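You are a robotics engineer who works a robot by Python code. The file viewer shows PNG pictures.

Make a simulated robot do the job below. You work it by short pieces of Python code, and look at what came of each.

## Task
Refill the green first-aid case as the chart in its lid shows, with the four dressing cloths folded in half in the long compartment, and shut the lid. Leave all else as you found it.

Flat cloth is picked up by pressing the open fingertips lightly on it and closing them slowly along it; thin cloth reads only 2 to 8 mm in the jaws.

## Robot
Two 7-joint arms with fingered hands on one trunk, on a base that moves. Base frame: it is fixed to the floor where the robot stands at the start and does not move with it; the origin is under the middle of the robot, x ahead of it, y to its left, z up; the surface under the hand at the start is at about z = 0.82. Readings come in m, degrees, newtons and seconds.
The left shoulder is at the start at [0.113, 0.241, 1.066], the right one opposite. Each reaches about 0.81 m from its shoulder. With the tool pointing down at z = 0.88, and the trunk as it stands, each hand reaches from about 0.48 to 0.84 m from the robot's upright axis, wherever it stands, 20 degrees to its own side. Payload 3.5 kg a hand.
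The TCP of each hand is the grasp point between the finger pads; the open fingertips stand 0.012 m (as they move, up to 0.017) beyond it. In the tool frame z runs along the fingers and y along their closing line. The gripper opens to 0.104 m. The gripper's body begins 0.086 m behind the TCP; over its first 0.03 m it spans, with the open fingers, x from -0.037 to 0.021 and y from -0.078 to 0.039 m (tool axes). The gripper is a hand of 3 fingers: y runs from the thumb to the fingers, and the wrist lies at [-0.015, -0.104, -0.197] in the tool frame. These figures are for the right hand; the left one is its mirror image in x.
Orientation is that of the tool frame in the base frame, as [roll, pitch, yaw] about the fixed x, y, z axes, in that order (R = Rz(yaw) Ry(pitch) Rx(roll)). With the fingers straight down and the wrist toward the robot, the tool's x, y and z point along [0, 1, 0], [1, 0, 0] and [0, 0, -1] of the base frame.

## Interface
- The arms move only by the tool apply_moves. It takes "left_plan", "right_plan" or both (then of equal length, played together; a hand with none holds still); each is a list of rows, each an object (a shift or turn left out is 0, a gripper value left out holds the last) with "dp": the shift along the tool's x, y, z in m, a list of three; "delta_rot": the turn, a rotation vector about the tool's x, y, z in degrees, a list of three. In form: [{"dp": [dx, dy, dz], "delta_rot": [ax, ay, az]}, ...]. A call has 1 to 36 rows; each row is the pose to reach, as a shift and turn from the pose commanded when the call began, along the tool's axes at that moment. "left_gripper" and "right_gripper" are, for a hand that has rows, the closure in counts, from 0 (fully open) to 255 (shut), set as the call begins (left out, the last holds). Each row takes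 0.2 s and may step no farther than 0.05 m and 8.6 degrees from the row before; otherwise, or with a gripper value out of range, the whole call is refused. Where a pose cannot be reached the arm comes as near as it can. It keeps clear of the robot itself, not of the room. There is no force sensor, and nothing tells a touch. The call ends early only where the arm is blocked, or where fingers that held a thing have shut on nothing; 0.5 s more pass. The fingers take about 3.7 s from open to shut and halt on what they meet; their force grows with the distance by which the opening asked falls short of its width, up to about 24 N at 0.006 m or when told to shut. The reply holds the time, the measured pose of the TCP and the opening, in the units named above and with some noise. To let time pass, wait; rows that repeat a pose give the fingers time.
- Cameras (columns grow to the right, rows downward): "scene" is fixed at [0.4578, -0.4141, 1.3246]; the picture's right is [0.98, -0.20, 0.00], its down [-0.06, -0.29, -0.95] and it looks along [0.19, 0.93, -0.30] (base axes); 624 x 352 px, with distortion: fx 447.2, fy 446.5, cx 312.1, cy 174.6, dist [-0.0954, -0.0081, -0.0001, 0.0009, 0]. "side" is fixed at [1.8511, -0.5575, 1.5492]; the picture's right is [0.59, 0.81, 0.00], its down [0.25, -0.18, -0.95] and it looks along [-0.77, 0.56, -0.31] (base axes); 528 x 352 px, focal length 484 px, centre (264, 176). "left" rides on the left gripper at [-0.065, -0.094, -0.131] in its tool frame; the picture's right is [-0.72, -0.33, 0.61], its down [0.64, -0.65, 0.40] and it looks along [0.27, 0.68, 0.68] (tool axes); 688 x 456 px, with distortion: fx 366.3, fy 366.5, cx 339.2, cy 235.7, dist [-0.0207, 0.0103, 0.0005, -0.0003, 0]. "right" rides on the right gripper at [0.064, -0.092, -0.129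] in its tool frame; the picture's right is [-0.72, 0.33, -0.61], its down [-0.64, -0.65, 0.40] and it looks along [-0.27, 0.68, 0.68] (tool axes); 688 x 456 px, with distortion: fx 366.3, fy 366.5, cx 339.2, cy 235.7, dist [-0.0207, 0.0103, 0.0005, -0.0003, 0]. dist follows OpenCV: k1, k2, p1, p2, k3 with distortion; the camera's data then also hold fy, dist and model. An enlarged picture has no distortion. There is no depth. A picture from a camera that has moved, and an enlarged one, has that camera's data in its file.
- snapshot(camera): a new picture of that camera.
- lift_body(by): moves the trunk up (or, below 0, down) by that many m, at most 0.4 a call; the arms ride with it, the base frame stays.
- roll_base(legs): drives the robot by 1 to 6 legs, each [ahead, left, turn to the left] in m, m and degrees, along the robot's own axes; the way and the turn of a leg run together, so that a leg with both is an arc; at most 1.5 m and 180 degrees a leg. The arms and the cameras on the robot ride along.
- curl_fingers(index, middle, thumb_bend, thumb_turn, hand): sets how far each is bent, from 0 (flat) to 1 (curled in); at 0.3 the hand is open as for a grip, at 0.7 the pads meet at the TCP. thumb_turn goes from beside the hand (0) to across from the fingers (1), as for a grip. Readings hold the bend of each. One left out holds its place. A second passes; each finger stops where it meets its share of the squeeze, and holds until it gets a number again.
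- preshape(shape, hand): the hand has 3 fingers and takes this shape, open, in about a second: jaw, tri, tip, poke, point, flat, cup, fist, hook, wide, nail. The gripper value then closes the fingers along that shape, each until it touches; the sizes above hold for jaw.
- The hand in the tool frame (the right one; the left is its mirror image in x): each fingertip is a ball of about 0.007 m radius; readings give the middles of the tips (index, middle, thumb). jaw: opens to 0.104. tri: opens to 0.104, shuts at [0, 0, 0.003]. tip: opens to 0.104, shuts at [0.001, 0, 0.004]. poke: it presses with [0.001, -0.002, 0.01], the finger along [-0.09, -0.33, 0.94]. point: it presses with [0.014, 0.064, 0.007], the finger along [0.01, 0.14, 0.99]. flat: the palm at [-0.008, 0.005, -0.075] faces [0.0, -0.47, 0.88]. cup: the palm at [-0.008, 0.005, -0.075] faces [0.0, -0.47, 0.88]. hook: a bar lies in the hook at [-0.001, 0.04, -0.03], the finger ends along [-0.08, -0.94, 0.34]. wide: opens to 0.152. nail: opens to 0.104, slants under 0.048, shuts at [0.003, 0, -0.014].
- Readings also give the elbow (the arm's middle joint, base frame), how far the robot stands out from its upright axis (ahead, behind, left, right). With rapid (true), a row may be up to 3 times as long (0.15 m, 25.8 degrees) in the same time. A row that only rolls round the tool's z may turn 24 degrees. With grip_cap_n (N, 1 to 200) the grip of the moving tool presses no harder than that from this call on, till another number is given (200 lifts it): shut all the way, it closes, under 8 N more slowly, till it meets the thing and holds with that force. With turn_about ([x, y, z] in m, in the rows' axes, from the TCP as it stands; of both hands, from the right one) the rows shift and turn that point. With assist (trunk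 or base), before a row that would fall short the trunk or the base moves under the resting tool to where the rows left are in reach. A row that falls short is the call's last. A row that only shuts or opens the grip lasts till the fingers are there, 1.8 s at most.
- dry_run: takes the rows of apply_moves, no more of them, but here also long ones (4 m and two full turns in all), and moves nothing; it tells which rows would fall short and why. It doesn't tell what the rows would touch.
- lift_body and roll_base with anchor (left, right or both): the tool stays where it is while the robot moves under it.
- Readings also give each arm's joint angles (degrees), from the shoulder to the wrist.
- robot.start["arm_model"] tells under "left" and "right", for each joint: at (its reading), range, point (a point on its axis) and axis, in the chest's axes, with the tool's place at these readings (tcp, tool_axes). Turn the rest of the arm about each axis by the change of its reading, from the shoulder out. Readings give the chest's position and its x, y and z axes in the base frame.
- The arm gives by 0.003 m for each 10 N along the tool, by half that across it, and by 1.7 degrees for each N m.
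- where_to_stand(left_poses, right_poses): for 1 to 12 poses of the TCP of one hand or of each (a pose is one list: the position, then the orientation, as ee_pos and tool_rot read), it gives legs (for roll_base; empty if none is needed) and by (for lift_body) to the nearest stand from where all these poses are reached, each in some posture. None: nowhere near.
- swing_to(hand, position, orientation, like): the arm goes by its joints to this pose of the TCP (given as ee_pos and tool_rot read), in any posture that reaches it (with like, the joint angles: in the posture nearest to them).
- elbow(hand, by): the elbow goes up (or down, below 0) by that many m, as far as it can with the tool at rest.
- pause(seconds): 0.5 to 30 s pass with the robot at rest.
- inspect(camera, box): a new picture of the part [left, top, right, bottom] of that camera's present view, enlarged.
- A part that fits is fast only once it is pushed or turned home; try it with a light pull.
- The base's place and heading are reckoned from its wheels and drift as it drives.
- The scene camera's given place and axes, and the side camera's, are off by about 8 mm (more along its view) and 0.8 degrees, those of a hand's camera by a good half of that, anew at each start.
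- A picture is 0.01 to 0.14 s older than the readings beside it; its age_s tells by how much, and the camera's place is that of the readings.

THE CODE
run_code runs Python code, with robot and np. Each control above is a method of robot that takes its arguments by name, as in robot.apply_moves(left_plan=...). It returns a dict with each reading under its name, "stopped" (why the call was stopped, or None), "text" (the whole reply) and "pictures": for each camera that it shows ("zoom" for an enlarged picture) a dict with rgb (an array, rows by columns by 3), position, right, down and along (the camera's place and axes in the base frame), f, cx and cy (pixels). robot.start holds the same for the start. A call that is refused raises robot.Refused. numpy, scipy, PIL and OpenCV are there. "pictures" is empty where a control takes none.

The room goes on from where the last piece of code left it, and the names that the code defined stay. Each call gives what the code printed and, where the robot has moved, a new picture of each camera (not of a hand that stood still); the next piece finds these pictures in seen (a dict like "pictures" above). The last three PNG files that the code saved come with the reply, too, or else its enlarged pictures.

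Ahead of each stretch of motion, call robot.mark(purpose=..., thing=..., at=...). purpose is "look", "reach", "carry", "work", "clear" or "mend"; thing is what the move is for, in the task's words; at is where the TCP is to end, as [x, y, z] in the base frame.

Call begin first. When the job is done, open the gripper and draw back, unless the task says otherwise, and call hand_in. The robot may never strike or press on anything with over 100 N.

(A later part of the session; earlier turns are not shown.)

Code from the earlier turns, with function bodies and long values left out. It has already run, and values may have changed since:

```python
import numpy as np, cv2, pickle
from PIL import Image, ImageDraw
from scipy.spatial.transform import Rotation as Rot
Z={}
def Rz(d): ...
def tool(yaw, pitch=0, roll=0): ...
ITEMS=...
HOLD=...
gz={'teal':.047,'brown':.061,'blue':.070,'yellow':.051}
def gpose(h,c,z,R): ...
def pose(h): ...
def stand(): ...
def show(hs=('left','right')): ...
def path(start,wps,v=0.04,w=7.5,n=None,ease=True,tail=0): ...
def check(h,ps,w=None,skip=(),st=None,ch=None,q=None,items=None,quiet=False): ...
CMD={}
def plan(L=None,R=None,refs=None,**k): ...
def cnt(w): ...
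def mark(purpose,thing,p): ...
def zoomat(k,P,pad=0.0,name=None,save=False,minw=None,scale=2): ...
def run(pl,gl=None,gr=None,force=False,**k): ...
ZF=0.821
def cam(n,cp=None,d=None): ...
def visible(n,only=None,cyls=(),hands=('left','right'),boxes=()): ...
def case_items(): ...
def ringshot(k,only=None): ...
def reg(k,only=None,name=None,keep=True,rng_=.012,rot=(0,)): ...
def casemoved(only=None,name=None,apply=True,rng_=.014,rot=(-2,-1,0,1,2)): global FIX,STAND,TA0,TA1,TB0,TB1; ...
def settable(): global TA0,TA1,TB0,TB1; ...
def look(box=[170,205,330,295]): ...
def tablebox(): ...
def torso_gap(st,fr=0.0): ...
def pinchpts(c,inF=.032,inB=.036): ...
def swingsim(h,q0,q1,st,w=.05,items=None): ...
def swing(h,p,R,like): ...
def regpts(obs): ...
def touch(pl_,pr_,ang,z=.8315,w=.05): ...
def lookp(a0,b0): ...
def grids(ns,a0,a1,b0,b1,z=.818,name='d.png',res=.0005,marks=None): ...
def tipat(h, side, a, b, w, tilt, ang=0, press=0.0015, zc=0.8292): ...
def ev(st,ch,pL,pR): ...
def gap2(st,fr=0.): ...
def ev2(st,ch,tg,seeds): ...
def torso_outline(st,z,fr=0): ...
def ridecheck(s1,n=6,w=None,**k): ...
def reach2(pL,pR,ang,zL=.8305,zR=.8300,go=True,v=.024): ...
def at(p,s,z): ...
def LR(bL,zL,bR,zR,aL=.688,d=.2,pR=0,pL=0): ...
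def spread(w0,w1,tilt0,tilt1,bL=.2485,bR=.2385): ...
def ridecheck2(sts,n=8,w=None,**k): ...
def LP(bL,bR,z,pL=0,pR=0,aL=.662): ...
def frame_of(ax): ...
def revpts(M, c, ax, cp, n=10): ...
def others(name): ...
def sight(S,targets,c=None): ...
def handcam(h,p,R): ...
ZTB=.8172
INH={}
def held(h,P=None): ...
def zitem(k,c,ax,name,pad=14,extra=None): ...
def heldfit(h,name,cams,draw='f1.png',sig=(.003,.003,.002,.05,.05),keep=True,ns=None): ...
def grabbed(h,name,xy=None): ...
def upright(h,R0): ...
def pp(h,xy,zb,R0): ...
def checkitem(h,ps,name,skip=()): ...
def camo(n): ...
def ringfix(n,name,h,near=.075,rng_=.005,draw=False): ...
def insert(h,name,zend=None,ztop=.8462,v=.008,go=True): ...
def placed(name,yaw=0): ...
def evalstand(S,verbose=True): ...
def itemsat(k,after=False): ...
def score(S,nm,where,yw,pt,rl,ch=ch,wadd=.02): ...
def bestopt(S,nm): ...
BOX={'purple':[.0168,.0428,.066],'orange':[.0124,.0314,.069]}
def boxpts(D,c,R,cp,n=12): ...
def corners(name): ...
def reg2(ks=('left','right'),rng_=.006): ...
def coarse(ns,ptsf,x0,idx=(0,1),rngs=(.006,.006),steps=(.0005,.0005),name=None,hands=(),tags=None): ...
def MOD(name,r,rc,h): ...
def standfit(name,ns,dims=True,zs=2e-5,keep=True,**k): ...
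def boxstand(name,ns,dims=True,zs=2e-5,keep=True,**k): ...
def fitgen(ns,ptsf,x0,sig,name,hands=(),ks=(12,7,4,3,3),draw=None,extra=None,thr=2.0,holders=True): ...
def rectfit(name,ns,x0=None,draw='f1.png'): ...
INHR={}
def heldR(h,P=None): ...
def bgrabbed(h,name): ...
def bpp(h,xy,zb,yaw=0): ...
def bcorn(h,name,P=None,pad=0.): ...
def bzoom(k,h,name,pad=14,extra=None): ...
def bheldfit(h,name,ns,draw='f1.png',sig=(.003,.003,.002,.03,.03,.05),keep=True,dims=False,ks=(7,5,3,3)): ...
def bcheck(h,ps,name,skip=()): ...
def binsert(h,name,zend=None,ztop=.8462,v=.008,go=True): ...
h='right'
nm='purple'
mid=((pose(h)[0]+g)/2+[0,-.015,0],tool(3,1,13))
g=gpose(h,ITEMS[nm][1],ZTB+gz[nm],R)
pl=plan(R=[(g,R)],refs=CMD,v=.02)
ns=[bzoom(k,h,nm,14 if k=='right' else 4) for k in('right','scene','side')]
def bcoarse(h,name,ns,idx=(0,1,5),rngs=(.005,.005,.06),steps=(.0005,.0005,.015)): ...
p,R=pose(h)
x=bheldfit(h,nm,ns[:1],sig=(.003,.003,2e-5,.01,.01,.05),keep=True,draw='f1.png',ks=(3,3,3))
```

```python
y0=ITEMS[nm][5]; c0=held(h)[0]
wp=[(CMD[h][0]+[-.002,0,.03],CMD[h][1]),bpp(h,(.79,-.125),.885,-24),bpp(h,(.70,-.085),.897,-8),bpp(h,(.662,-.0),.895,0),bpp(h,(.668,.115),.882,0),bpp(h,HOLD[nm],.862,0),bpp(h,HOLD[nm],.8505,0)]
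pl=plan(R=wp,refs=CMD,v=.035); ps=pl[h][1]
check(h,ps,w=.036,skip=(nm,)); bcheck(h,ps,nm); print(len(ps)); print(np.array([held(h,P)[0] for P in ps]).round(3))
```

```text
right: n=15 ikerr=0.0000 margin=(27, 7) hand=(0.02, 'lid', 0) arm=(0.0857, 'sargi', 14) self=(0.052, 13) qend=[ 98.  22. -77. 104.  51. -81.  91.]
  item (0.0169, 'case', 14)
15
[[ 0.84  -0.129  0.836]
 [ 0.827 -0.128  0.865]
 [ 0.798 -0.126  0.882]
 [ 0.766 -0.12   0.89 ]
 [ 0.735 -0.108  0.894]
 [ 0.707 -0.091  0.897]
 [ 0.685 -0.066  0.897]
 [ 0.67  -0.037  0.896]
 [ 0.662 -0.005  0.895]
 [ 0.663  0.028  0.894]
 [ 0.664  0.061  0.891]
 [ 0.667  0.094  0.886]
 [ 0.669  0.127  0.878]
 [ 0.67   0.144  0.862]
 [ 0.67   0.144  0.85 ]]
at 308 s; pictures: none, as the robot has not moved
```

```python
mark('carry','purple glove box',bpp(h,HOLD[nm],ZF)[0])
run(pl); show((h,))
RP=np.array([[HOLD[nm][0]+i*.026,HOLD[nm][1]+j*.05,.84] for i in(-1,1) for j in(-1,1)]+[[.57,.16,.84]])
ns=[bzoom(k,h,nm,10 if k!='scene' else 3,RP) for k in('right','left','scene')]
for n in ns: print(ringfix(n,nm,h,near=.11))
x=bheldfit(h,nm,ns,keep=False,draw='f1.png',ks=(5,4,3,3))
```

```text
dry: every row is in reach
  right at [0.6726 0.1453 0.9078] [-0.1 -0.7 19.2] err mm [-0.4  0.4  0. ] w 0.0271
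t 310.8 stand [0.0885 0.0919 4.7013] chest [ 0.0963 -0.0018  1.0715]
  right [0.6726 0.1453 0.9078] [-0.1 -0.7 19.2] w 0.0271 q [97.0, 22.0, -75.9, 103.8, 50.2, -81.8, 90.1] tips [[0.0052, 0.0196, 0.0038], [-0.0107, 0.0208, 0.004], [0.0002, -0.0259, 0.0024]]
('right', [-0.5, -0.9], 91, 0.13)
('left', [0.2, 0.1], 173, 0.12)
('scene', [0.6, -0.4], 86, 0.45)
purple bottom [0.669  0.1454 0.8505] shift mm [-0.5  0.7 -0.1] rot [ 1.05 -0.3  -1.15] abs [ 0.92 -0.28 -1.16] [0.0176 0.0423 0.0656] [('right', 57, 0.47), ('left', 87, 0.53), ('scene', 57, 1.44)]
at 311 s; pictures: scene, right, side, f1.png
```

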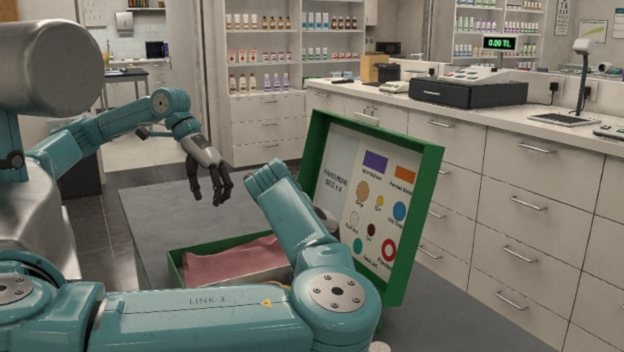

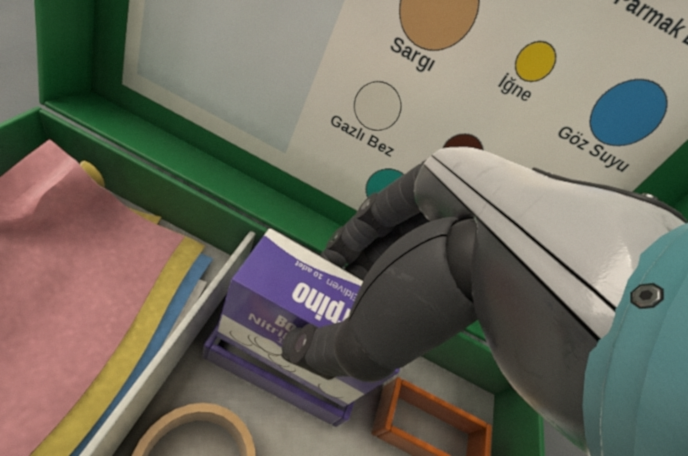

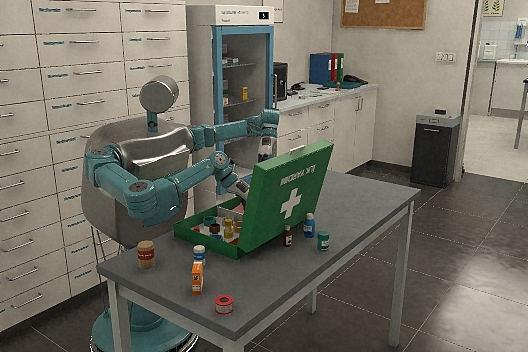

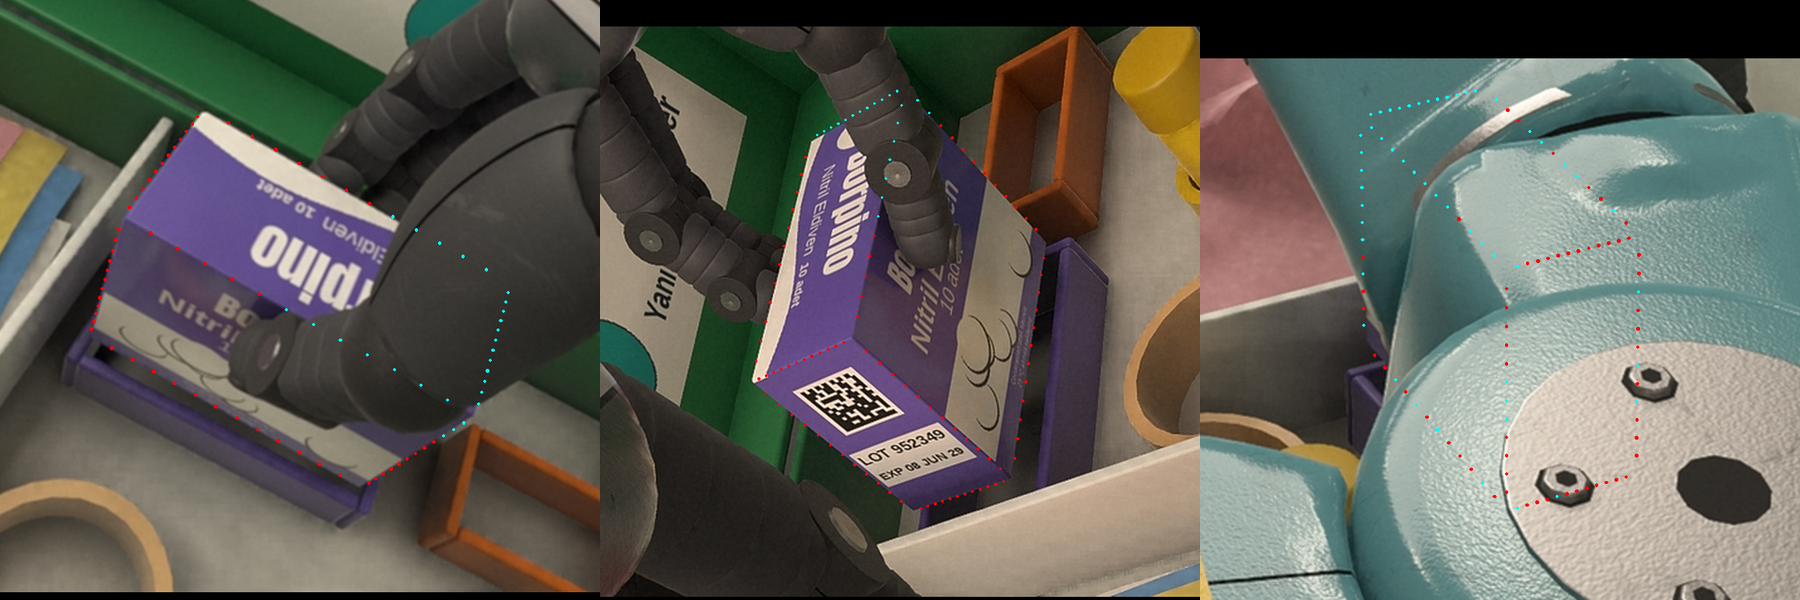

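```python
x=bheldfit(h,nm,ns[:2],keep=False,draw=None,ks=(5,4,3,3))
x=bheldfit(h,nm,ns[:2],keep=False,draw='f1.png',ks=(5,4,3,3),dims=True)
im=Image.open('f1.png'); im.resize((1900,950),Image.LANCZOS).save('f1.png')
```

```text
purple bottom [0.669  0.1454 0.8503] shift mm [-0.4  0.8 -0.2] rot [ 1.16 -0.2  -0.84] abs [ 1.04 -0.18 -0.85] [0.0176 0.0423 0.0656] [('right', 56, 0.39), ('left', 87, 0.55)]
purple bottom [0.6687 0.1457 0.8508] shift mm [-0.8  1.1  0.3] rot [ 1.15  0.01 -1.12] abs [ 1.03  0.03 -1.12] [0.0175 0.042  0.0651] [('right', 56, 0.24), ('left', 87, 0.19)]
at 311 s; pictures: f1.png
```

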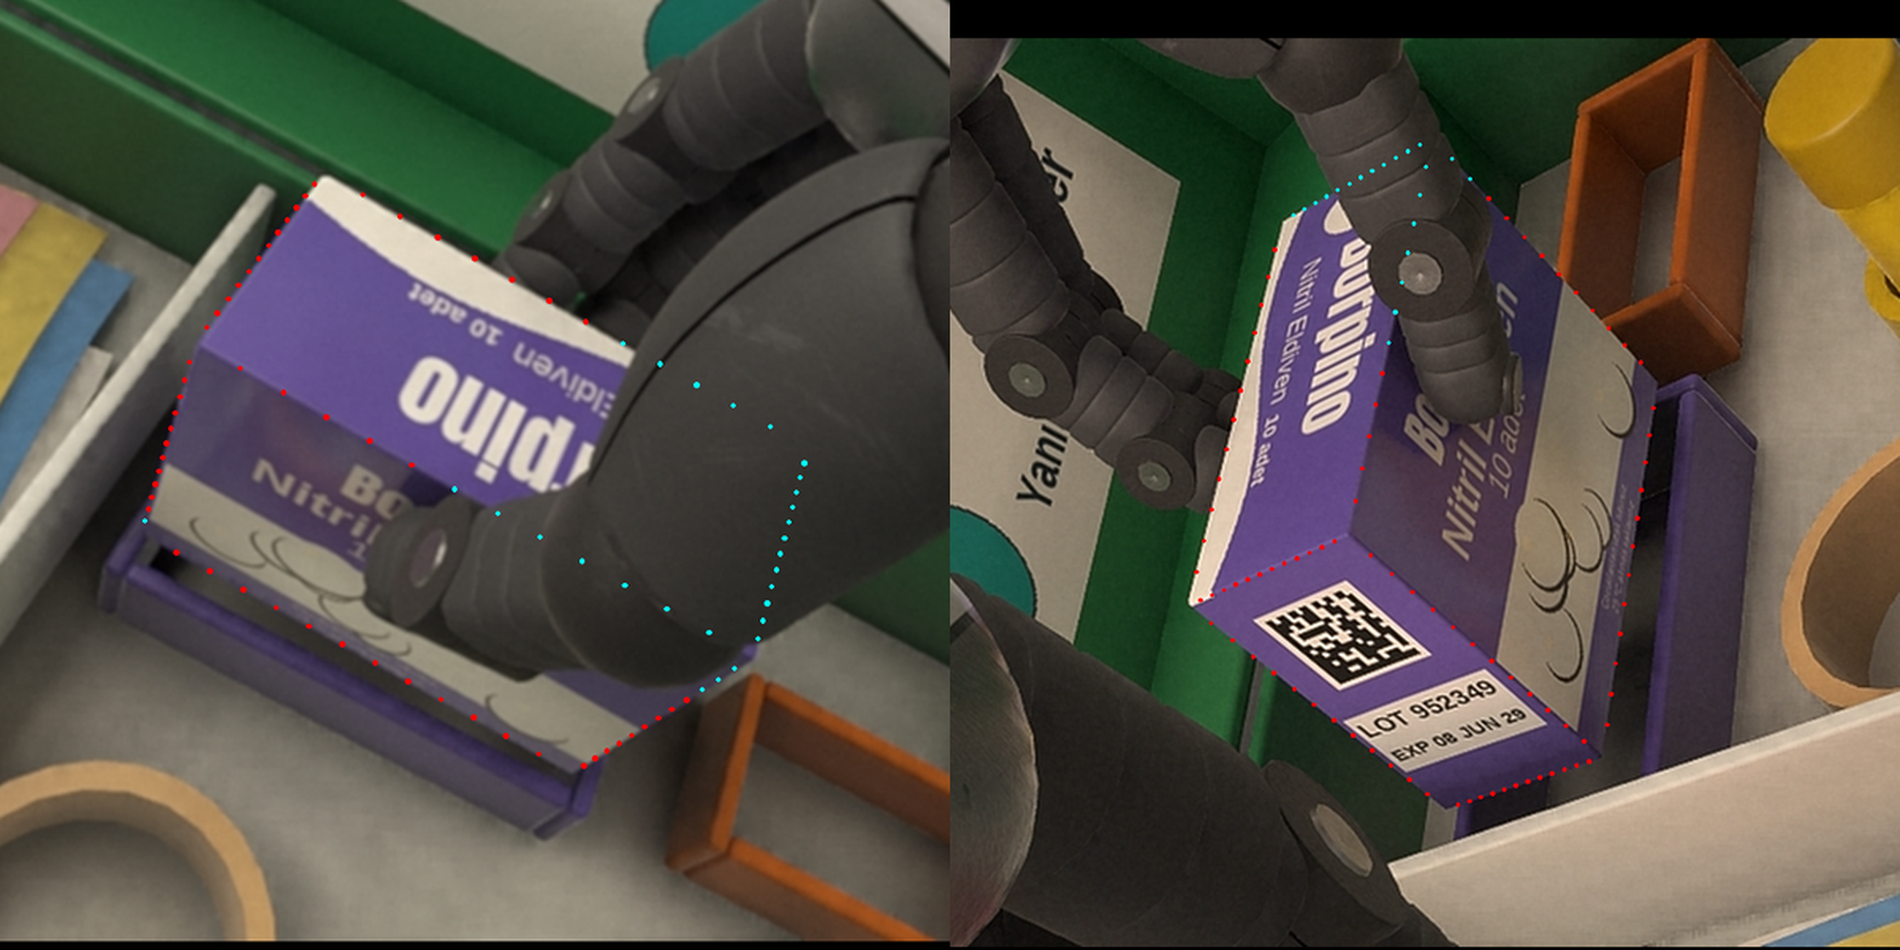

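```python
BOX['purple']=[.0175,.042,.0651]
x=bheldfit(h,nm,ns[:2],keep=True,draw=None,ks=(5,4,3,3))
HOLD[nm]=(.6699,.1443)
binsert(h,nm,zend=ZF+.0003); show((h,))
ns=[bzoom(k,h,nm,10,RP) for k in('right','left')]
for n in ns: print(ringfix(n,nm,h,near=.11))
x=bheldfit(h,nm,ns,keep=False,draw='f1.png',ks=(5,4,3,3))
```

```text
purple bottom [0.6687 0.1457 0.8508] shift mm [-0.8  1.1  0.3] rot [ 1.15 -0.   -1.12] abs [ 1.02  0.02 -1.12] [0.0175 0.042  0.0651] [('right', 56, 0.24), ('left', 87, 0.2)]
  right: n=7 ikerr=0.0000 margin=(34, 0) hand=(0.0166, 'case', 6) arm=(0.0697, 'sargi', 6) self=(0.052, 0) qend=[ 95.  22. -79. 103.  48. -79.  90.]
  dry: every row is in reach
  right at [0.6736 0.1448 0.8784] [ 0.9 -0.5 18.3] err mm [-0.3 -0.   0.1] w 0.0271
bottom [0.6699 0.1443 0.8214]
t 312.6 stand [0.0885 0.0919 4.7013] chest [ 0.0957 -0.0016  1.0725]
  right [0.6736 0.1448 0.8784] [ 0.9 -0.5 18.3] w 0.0271 q [94.9, 22.4, -78.9, 103.3, 47.6, -78.7, 90.0] tips [[0.0052, 0.0196, 0.0038], [-0.0107, 0.0208, 0.004], [0.0002, -0.0259, 0.0024]]
('right', [-0.2, -0.8], 90, 0.19)
('left', [0.1, 0.0], 165, 0.12)
purple bottom [0.6696 0.1438 0.8215] shift mm [-0.3 -0.5  0.1] rot [-0.54  0.25  0.18] abs [-0.41  0.08 -0.01] [0.0175 0.042  0.0651] [('right', 38, 0.2), ('left', 51, 0.19)]
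at 313 s; pictures: scene, right, side, f1.png
```

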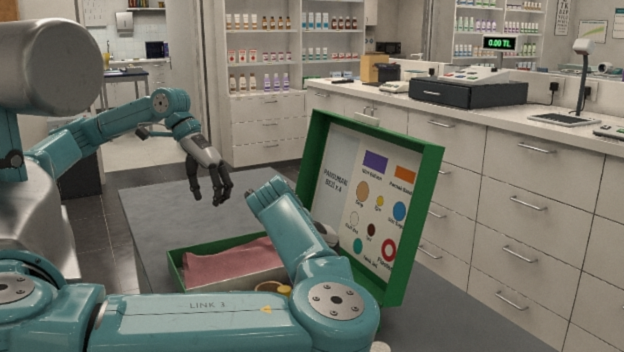

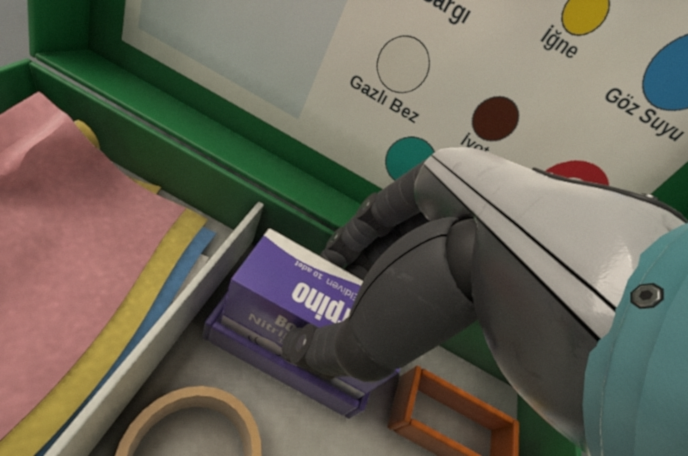

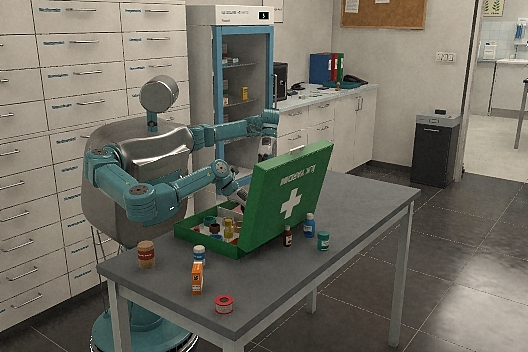

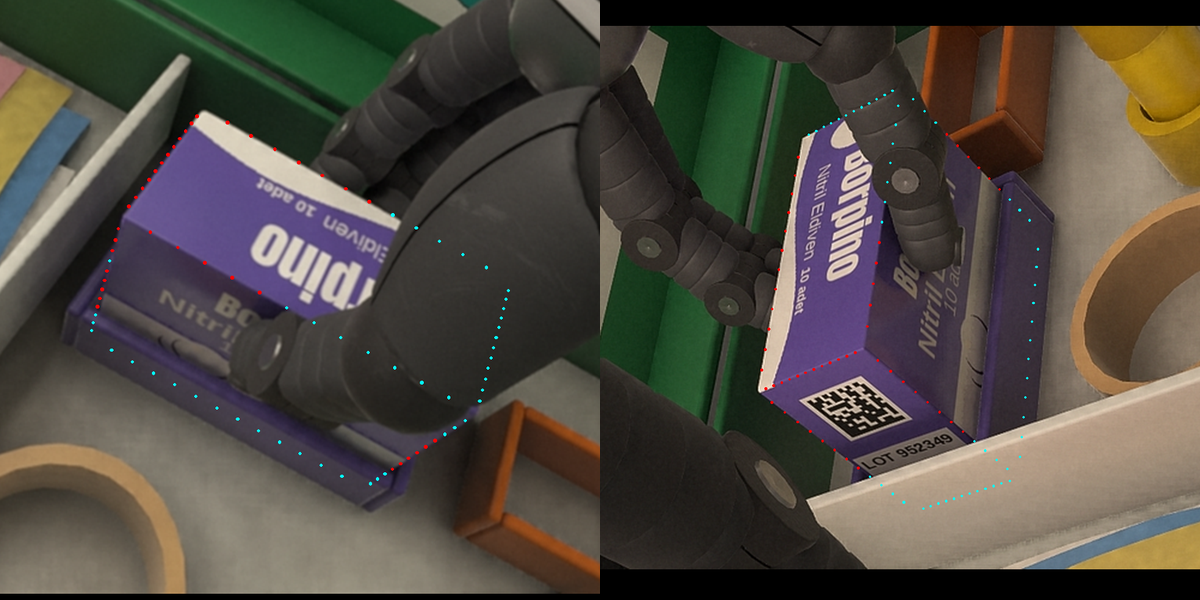

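```python
placed(nm); INH.pop(h); INHR.pop(h)
prev=nm; nm='orange'
for pt,rl in((0,0),(0,10),(0,15)): print(pt,rl,score(stand(),nm,0,ITEMS[nm][5],pt,rl),score(stand(),nm,1,0,pt,rl))
gz['orange']=.055
R=tool(ITEMS[nm][5],0,10); g=gpose(h,ITEMS[nm][1],ZTB+gz[nm],R); p0,R0=CMD[h]
up=(p0+[-.002,-.004,.04],R0)
ps1=[CMD[h]]*2+path(CMD[h],[up],n=3,ease=True)
ps=[CMD[h]]*2+path(CMD[h],[(p0+[-.002,0,.028],R0),(np.array([.667,.10,.925]),tool(3,0,17)),(np.array([.675,-.04,.935]),tool(15,0,14)),(np.array([.725,-.17,.928]),tool(33,0,11)),(g+[0,0,.04],R)],v=.038)
check(h,ps[:4],w=.05); check(h,ps[4:],w=.05); print(np.array([P[0] for P in ps]).round(3))
```

```text
0 0 51.5 20.7
0 10 47.2 29.9
0 15 44.3 29.6
  right: n=4 ikerr=0.0000 margin=(33, 3) hand=(0.003, 'purple', 0) arm=(0.0705, 'sargi', 0) self=(0.053, 0) qend=[ 99.  26. -76. 107.  53. -82.  87.]
  right: n=11 ikerr=0.0000 margin=(30, 2) hand=(0.0229, 'lid', 3) arm=(0.0985, 'sargi', 0) self=(0.067, 0) qend=[ 95.  57. -66.  71. 102. -72. -20.]
[[ 0.674  0.145  0.878]
 [ 0.674  0.145  0.878]
 [ 0.673  0.145  0.897]
 [ 0.669  0.124  0.92 ]
 [ 0.667  0.09   0.926]
 [ 0.668  0.056  0.93 ]
 [ 0.67   0.021  0.933]
 [ 0.673 -0.014  0.935]
 [ 0.676 -0.048  0.935]
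 [ 0.685 -0.082  0.934]
 [ 0.698 -0.114  0.933]
 [ 0.713 -0.146  0.93 ]
 [ 0.728 -0.177  0.927]
 [ 0.741 -0.199  0.921]
 [ 0.747 -0.209  0.918]]
at 313 s; pictures: none, as the robot has not moved
```

```python
mark('clear','purple glove box',up[0])
run({h:(CMD[h],[CMD[h]]+path(CMD[h],[(p0+[-.002,0,.03],R0)],n=2,ease=False))},None,cnt(.049))
mark('reach','orange plaster box',g)
pl=plan(R=[(np.array([.667,.11,.925]),tool(3,0,17)),(np.array([.675,-.04,.935]),tool(15,0,14)),(np.array([.725,-.17,.928]),tool(33,0,11)),(g+[0,0,.04],R)],refs=CMD,v=.04)
check(h,pl[h][1],w=.05); run(pl); show((h,))
ns=[zoomat(k,corners(nm),14 if k=='right' else 5) for k in('right',)]
x=boxstand(nm,ns[:1],dims=False,hands=(h,),draw='f1.png',keep=False)
```

```text
dry: every row is in reach
  right at [0.6723 0.1444 0.908 ] [ 0.9 -0.5 18.3] err mm [ 0.3 -0.4 -0.3] w 0.049
  right: n=12 ikerr=0.0000 margin=(30, 3) hand=(0.0198, 'purple', 0) arm=(0.0901, 'sargi', 0) self=(0.056, 0) qend=[ 95.  57. -65.  71. 101. -72. -20.]
  dry: every row is in reach
  right at [ 0.7468 -0.2088  0.9175] [38.6  0.  10.2] err mm [ 0.3  0.3 -0.1] w 0.049
t 317.4 stand [0.0885 0.0919 4.7013] chest [ 0.0962 -0.0015  1.0718]
  right [ 0.7468 -0.2088  0.9175] [38.6  0.  10.2] w 0.049 q [94.3, 56.9, -63.5, 71.4, 100.5, -73.1, -19.2] tips [[0.0063, 0.0313, 0.0045], [-0.0113, 0.0319, 0.0037], [-0.0003, -0.0329, 0.0027]]
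orange [ 0.7505 -0.2117  0.8172] 38.85 [0.0124 0.0314 0.069 ] [('right', 59, 0.43)]
at 317 s; pictures: scene, right, side, f1.png
```

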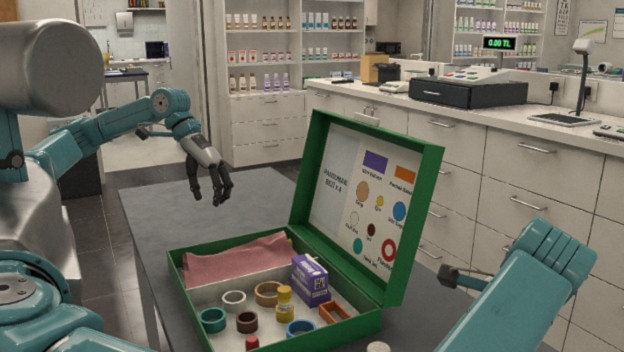

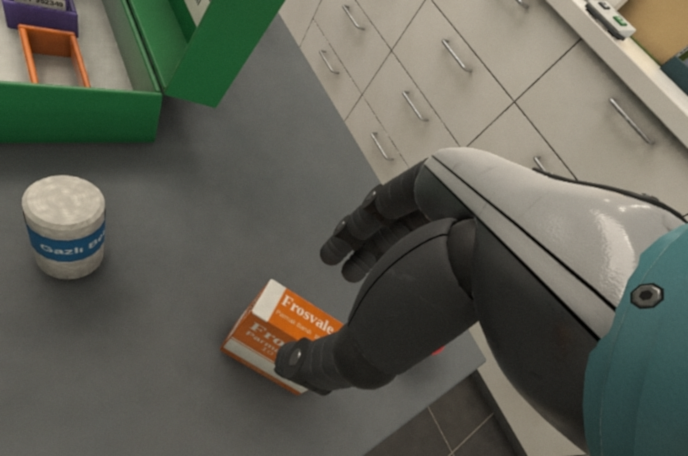

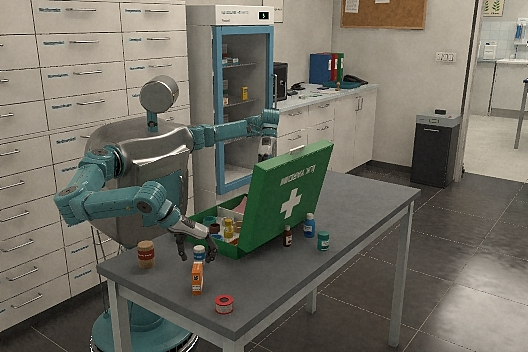

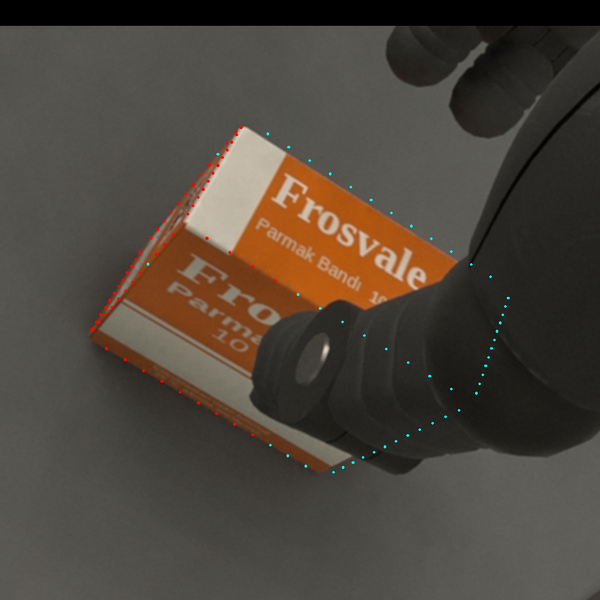

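```python
ns=[ns[0],zoomat('side',corners(nm),5)]
f=lambda x,cp:boxpts(x[4:],x[:3],Rz(np.degrees(x[3])),cp)
x1,info,sd=fitgen(ns[:1],f,np.r_[x[:4],.0117,.030,.068],[.01,.01,2e-5,.1,.002,.002,.004],nm,extra=lambda n,P,tg:tg!='h',ks=(9,7,4,3,3),hands=(h,),draw='f1.png')
print(x1.round(4),np.degrees(x1[3]),info,(sd*1e3).round(2))
Image.fromarray(Z[ns[1]]['rgb']).resize((1056,704)).save('f2.png')
```

```text
[ 0.752  -0.2092  0.8172  0.6777  0.0123  0.03    0.0626] 38.826823603258894 [('right', 66, 0.35)] [1.23 1.53 2.8  0.09 1.96 0.29]
at 317 s; pictures: f1.png, f2.png
```

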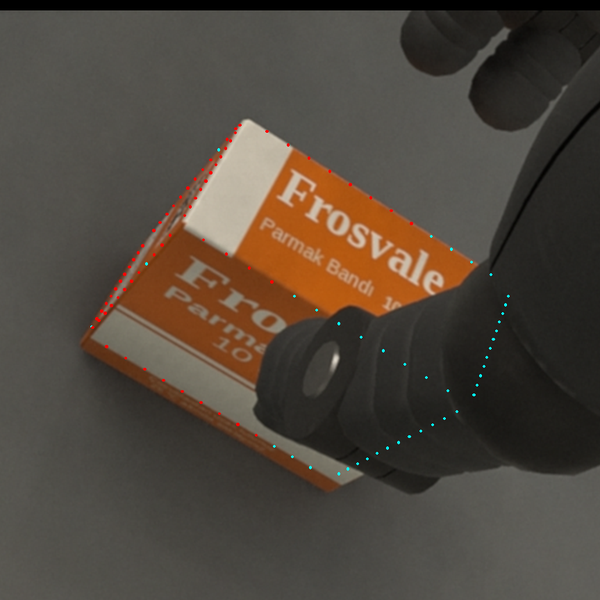

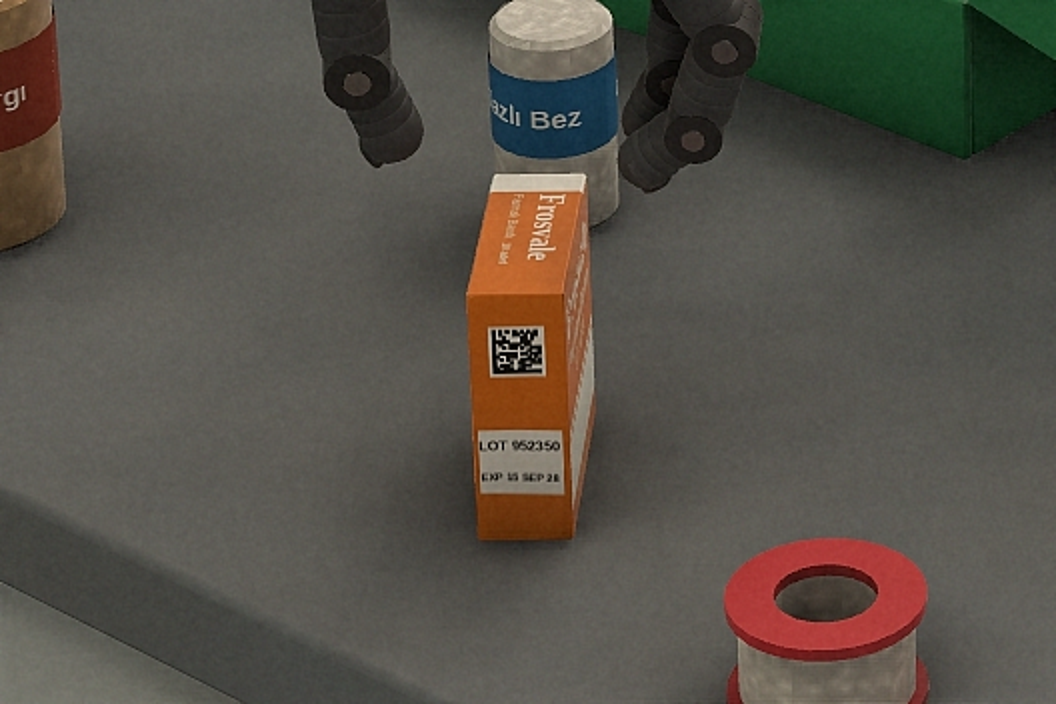

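```python
e=Rz(38.85)@np.array([1,0,0]); 
x1,info,sd=fitgen(ns[:1],f,np.r_[x[:3]-e*.0006+Rz(38.85)@np.array([0,.001,0]),x[3],.0118,.0304,.0685],[.01,.01,2e-5,.1,.002,.001,.004],nm,extra=lambda n,P,tg:tg!='h',ks=(4,3,3),hands=(h,),draw='f1.png')
print(x1.round(4),np.degrees(x1[3]),info,(sd*1e3).round(2))
```

```text
[ 0.7496 -0.2111  0.8172  0.6776  0.012   0.0304  0.0681] 38.8254394645299 [('right', 67, 0.39)] [0.63 0.78 2.86 0.09 1.   0.28]
at 317 s; pictures: f1.png
```

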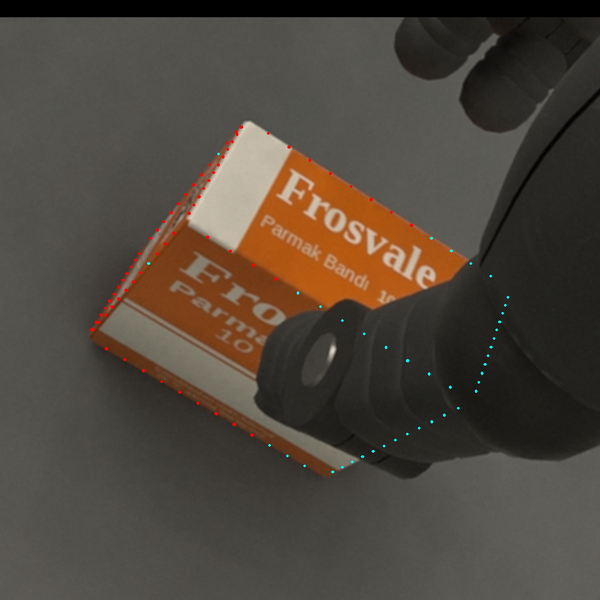

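```python
BOX[nm]=[.012,.0303,.068]; ITEMS[nm][1]=tuple(x1[:2]); ITEMS[nm][5]=np.degrees(x1[3])
R=tool(ITEMS[nm][5],0,10); g=gpose(h,ITEMS[nm][1],ZTB+gz[nm],R)+R[:,1]*.0015
pl=plan(R=[(g,R)],refs=CMD,v=.02); check(h,pl[h][1],w=.049,skip=(nm,)); run(pl)
run(plan(R=[(g,R)],refs=CMD,n=1),None,255,grip_cap_n=15); show((h,))
bgrabbed(h,nm)
ns=[bzoom(k,h,nm,14 if k=='right' else 4) for k in('right',)]
bcoarse(h,nm,ns[:1],rngs=(.002,.002,.06))
x=bheldfit(h,nm,ns[:1],sig=(.003,.003,2e-5,.02,.02,.05),keep=False,draw='f1.png',ks=(4,3,3))
```

```text
right: n=4 ikerr=0.0000 margin=(43, 0) hand=(0.0465, 'table', 3) arm=(0.1344, 'sargi', 3) self=(0.097, 3) qend=[ 90.  57. -64.  71. 100. -69. -22.]
  dry: every row is in reach
  right at [ 0.75   -0.2092  0.8775] [39.1 -0.1 10.1] err mm [ 0.3 -0.2 -0.1] w 0.049
  dry: every row is in reach
  right at [ 0.75   -0.2091  0.8776] [39.1 -0.1 10.1] err mm [ 0.3 -0.1  0. ] w 0.0175
t 320.5 stand [0.0885 0.0919 4.7013] chest [ 0.0962 -0.0016  1.0718]
  right [ 0.75   -0.2091  0.8776] [39.1 -0.1 10.1] w 0.0175 q [89.5, 56.5, -63.4, 70.5, 100.3, -69.2, -22.2] tips [[0.0065, 0.0136, 0.0039], [-0.0115, 0.0144, 0.0031], [0.0002, -0.0187, 0.0027]]
coarse [-0.5 -1.   0. ] [0.  0.  0.9]
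orange bottom [ 0.7494 -0.2126  0.8172] shift mm [ 0.4 -0.4  0. ] rot [-1.08  0.17  0.13] abs [-0.98  0.54 39.81] [0.012  0.0303 0.068 ] [('right', 72, 0.4)]
at 321 s; pictures: scene, right, side, f1.png
```

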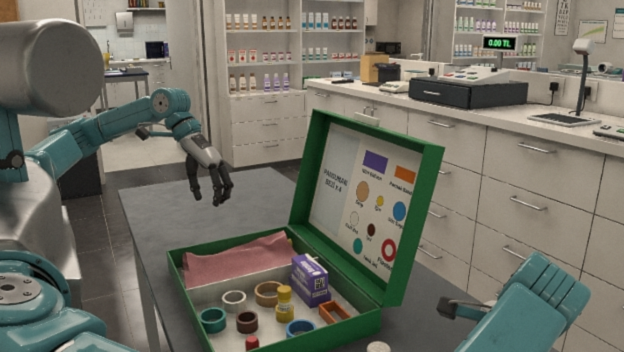

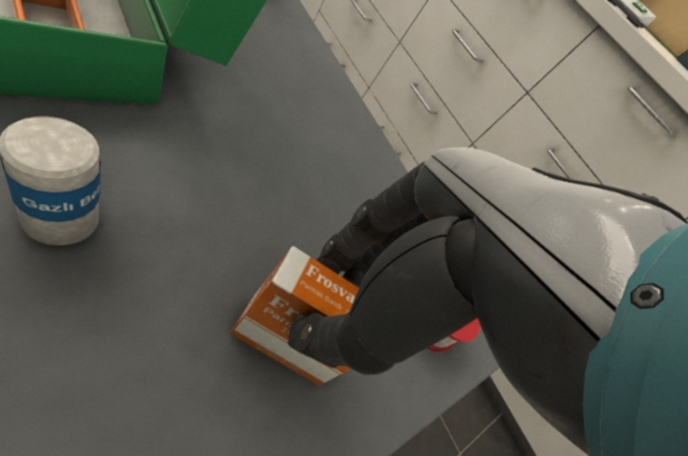

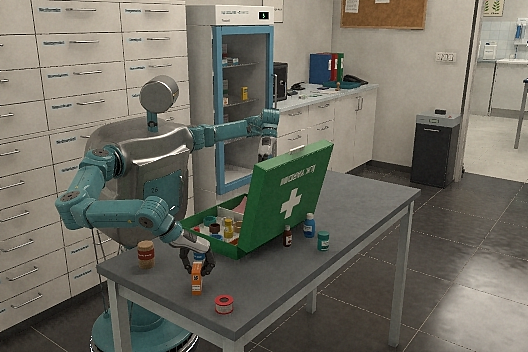

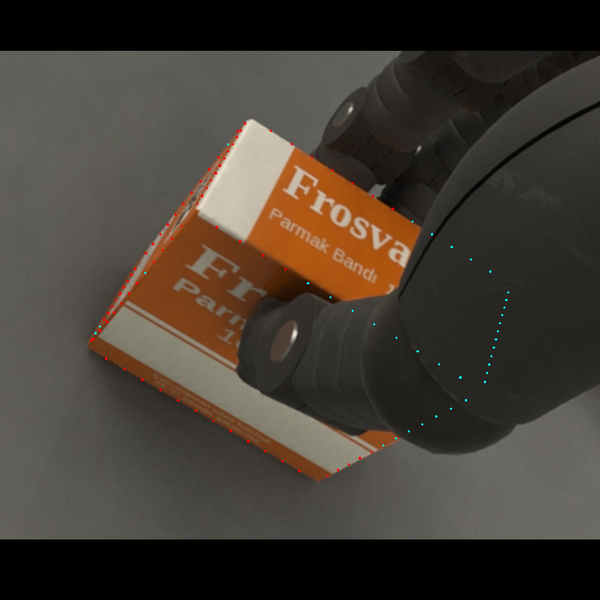

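```python
x=bheldfit(h,nm,ns[:1],sig=(.003,.003,2e-5,.005,.005,.05),keep=True,draw=None,ks=(4,3,3))
wp=[(CMD[h][0]+[0,0,.03],CMD[h][1]),bpp(h,(.735,-.175),.887,31),bpp(h,(.69,-.09),.897,14),bpp(h,(.67,.015),.889,1),bpp(h,HOLD[nm],.866,0),bpp(h,HOLD[nm],.8505,0)]
pl=plan(R=wp,refs=CMD,v=.033); ps=pl[h][1]
check(h,ps,w=.026,skip=(nm,)); bcheck(h,ps,nm); print(len(ps)); print(np.array([held(h,P)[0] for P in ps]).round(3))
```

```text
orange bottom [ 0.7494 -0.2125  0.8172] shift mm [ 0.3 -0.4  0. ] rot [-1.04  0.16  0.06] abs [-0.94  0.51 39.75] [0.012  0.0303 0.068 ] [('right', 72, 0.48)]
  right: n=12 ikerr=0.0000 margin=(29, 8) hand=(0.0375, 'lid', 7) arm=(0.1083, 'sargi', 11) self=(0.073, 10) qend=[101.  37. -78. 114.  55. -84.  84.]
  item (0.0185, 'case', 9)
12
[[ 0.749 -0.212  0.835]
 [ 0.746 -0.205  0.865]
 [ 0.737 -0.181  0.885]
 [ 0.723 -0.153  0.892]
 [ 0.706 -0.125  0.895]
 [ 0.692 -0.096  0.897]
 [ 0.683 -0.065  0.897]
 [ 0.676 -0.034  0.895]
 [ 0.671 -0.002  0.892]
 [ 0.67   0.028  0.882]
 [ 0.67   0.039  0.862]
 [ 0.67   0.039  0.851]]
at 321 s; pictures: none, as the robot has not moved
```

```python
mark('carry','orange plaster box',bpp(h,HOLD[nm],ZF)[0])
run(pl); show((h,))
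RP=np.array([[HOLD[nm][0]+i*.022,HOLD[nm][1]+j*.04,.84] for i in(-1,1) for j in(-1,1)]+[[.58,.03,.84]])
ns=[bzoom(k,h,nm,10 if k!='scene' else 3,RP) for k in('right','left')]
for n in ns: print(ringfix(n,nm,h,near=.11))
x=bheldfit(h,nm,ns,keep=False,draw=None,ks=(5,4,3,3))
x=bheldfit(h,nm,ns,keep=False,draw='f1.png',ks=(5,4,3,3),dims=True)
im=Image.open('f1.png'); im.resize((1900,950),Image.LANCZOS).save('f1.png')
```

```text
dry: every row is in reach
  right at [0.6717 0.0404 0.911 ] [-0.5  0.9 10.8] err mm [-0.1  0.   0. ] w 0.0168
t 323.5 stand [0.0885 0.0919 4.7013] chest [ 0.0956 -0.0017  1.0729]
  right [0.6717 0.0404 0.911 ] [-0.5  0.9 10.8] w 0.0168 q [99.7, 36.9, -77.4, 113.7, 53.8, -84.6, 83.7] tips [[0.0058, 0.0141, 0.005], [-0.0115, 0.0144, 0.0031], [-0.0016, -0.0186, 0.0035]]
('right', [-0.3, -0.5], 85, 0.38)
('left', [0.2, -0.1], 159, 0.15)
orange bottom [0.6682 0.0372 0.8519] shift mm [-1.8 -1.6  1.4] rot [-1.12  0.12  0.42] abs [-1.12 -0.09  0.39] [0.012  0.0303 0.068 ] [('right', 75, 0.46), ('left', 80, 0.26)]
orange bottom [0.6682 0.0368 0.8516] shift mm [-1.9 -2.   1. ] rot [-1.29  0.    0.61] abs [-1.3  -0.2   0.57] [0.0116 0.0306 0.0687] [('right', 74, 0.26), ('left', 80, 0.28)]
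at 324 s; pictures: scene, right, side, f1.png
```

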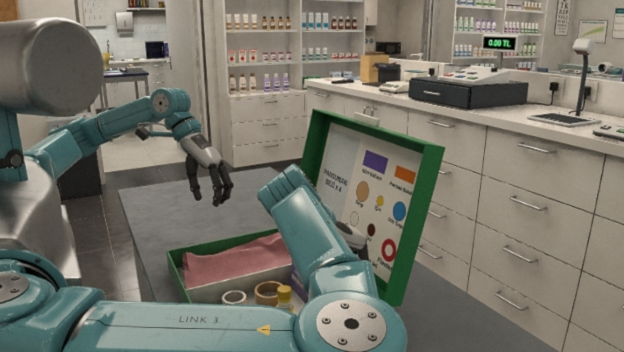

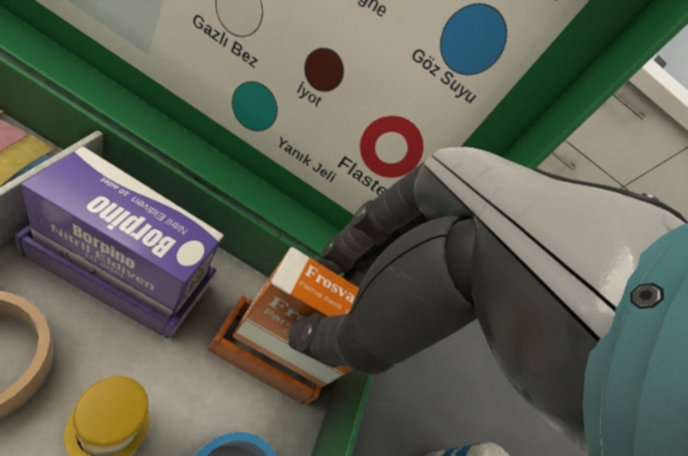

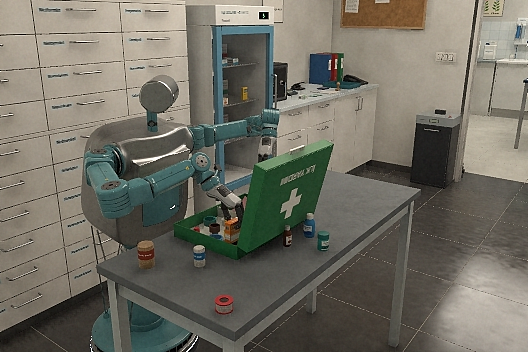

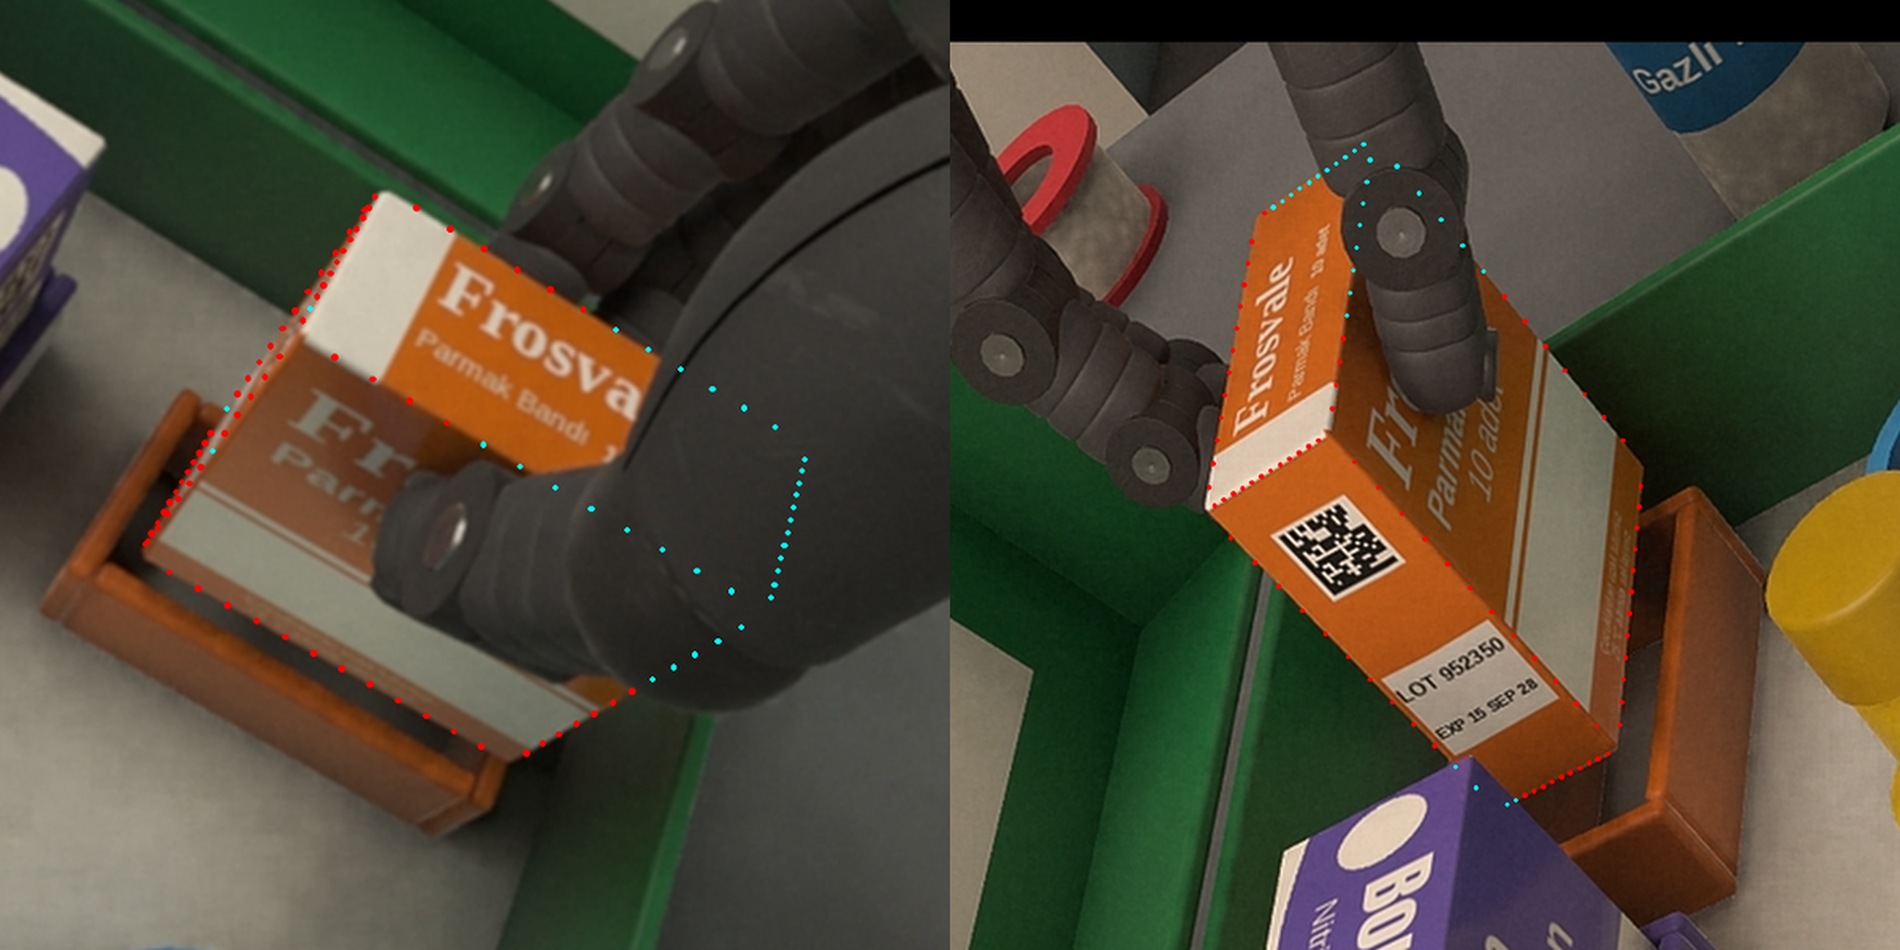

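```python
BOX[nm]=[.0116,.0306,.0687]
x=bheldfit(h,nm,ns,keep=True,draw=None,ks=(5,4,3,3))
binsert(h,nm,zend=ZF+.0003); show((h,))
ns=[bzoom(k,h,nm,10,RP) for k in('right','left')]
for n in ns: print(ringfix(n,nm,h,near=.11))
x=bheldfit(h,nm,ns,keep=False,draw='f1.png',ks=(5,4,3,3))
```

```text
orange bottom [0.6681 0.0368 0.8516] shift mm [-1.9 -2.   1. ] rot [-1.35 -0.02  0.51] abs [-1.36 -0.22  0.48] [0.0116 0.0306 0.0687] [('right', 74, 0.28), ('left', 79, 0.26)]
  right: n=7 ikerr=0.0000 margin=(30, 0) hand=(0.0234, 'case', 6) arm=(0.095, 'sargi', 6) self=(0.074, 0) qend=[ 97.  38. -80. 114.  50. -81.  86.]
  dry: every row is in reach
  right at [0.6739 0.0408 0.8811] [-1.   0.6 11.9] err mm [ 0.2 -0.   0.3] w 0.0168
bottom [0.67   0.0385 0.8217]
t 325.2 stand [0.0885 0.0919 4.7013] chest [ 0.0956 -0.0017  1.073 ]
  right [0.6739 0.0408 0.8811] [-1.   0.6 11.9] w 0.0168 q [95.8, 37.5, -78.6, 113.7, 49.9, -81.7, 85.1] tips [[0.0058, 0.0141, 0.005], [-0.0115, 0.0144, 0.0031], [-0.0016, -0.0186, 0.0035]]
('right', [-0.2, -0.6], 87, 0.54)
('left', [0.3, -0.1], 159, 0.14)
orange bottom [0.6699 0.0379 0.8219] shift mm [-0.1 -0.6  0.2] rot [-0.2   0.28  0.42] abs [-0.45  0.33  0.46] [0.0116 0.0306 0.0687] [('right', 38, 0.38), ('left', 46, 0.35)]
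at 325 s; pictures: scene, right, side, f1.png
```

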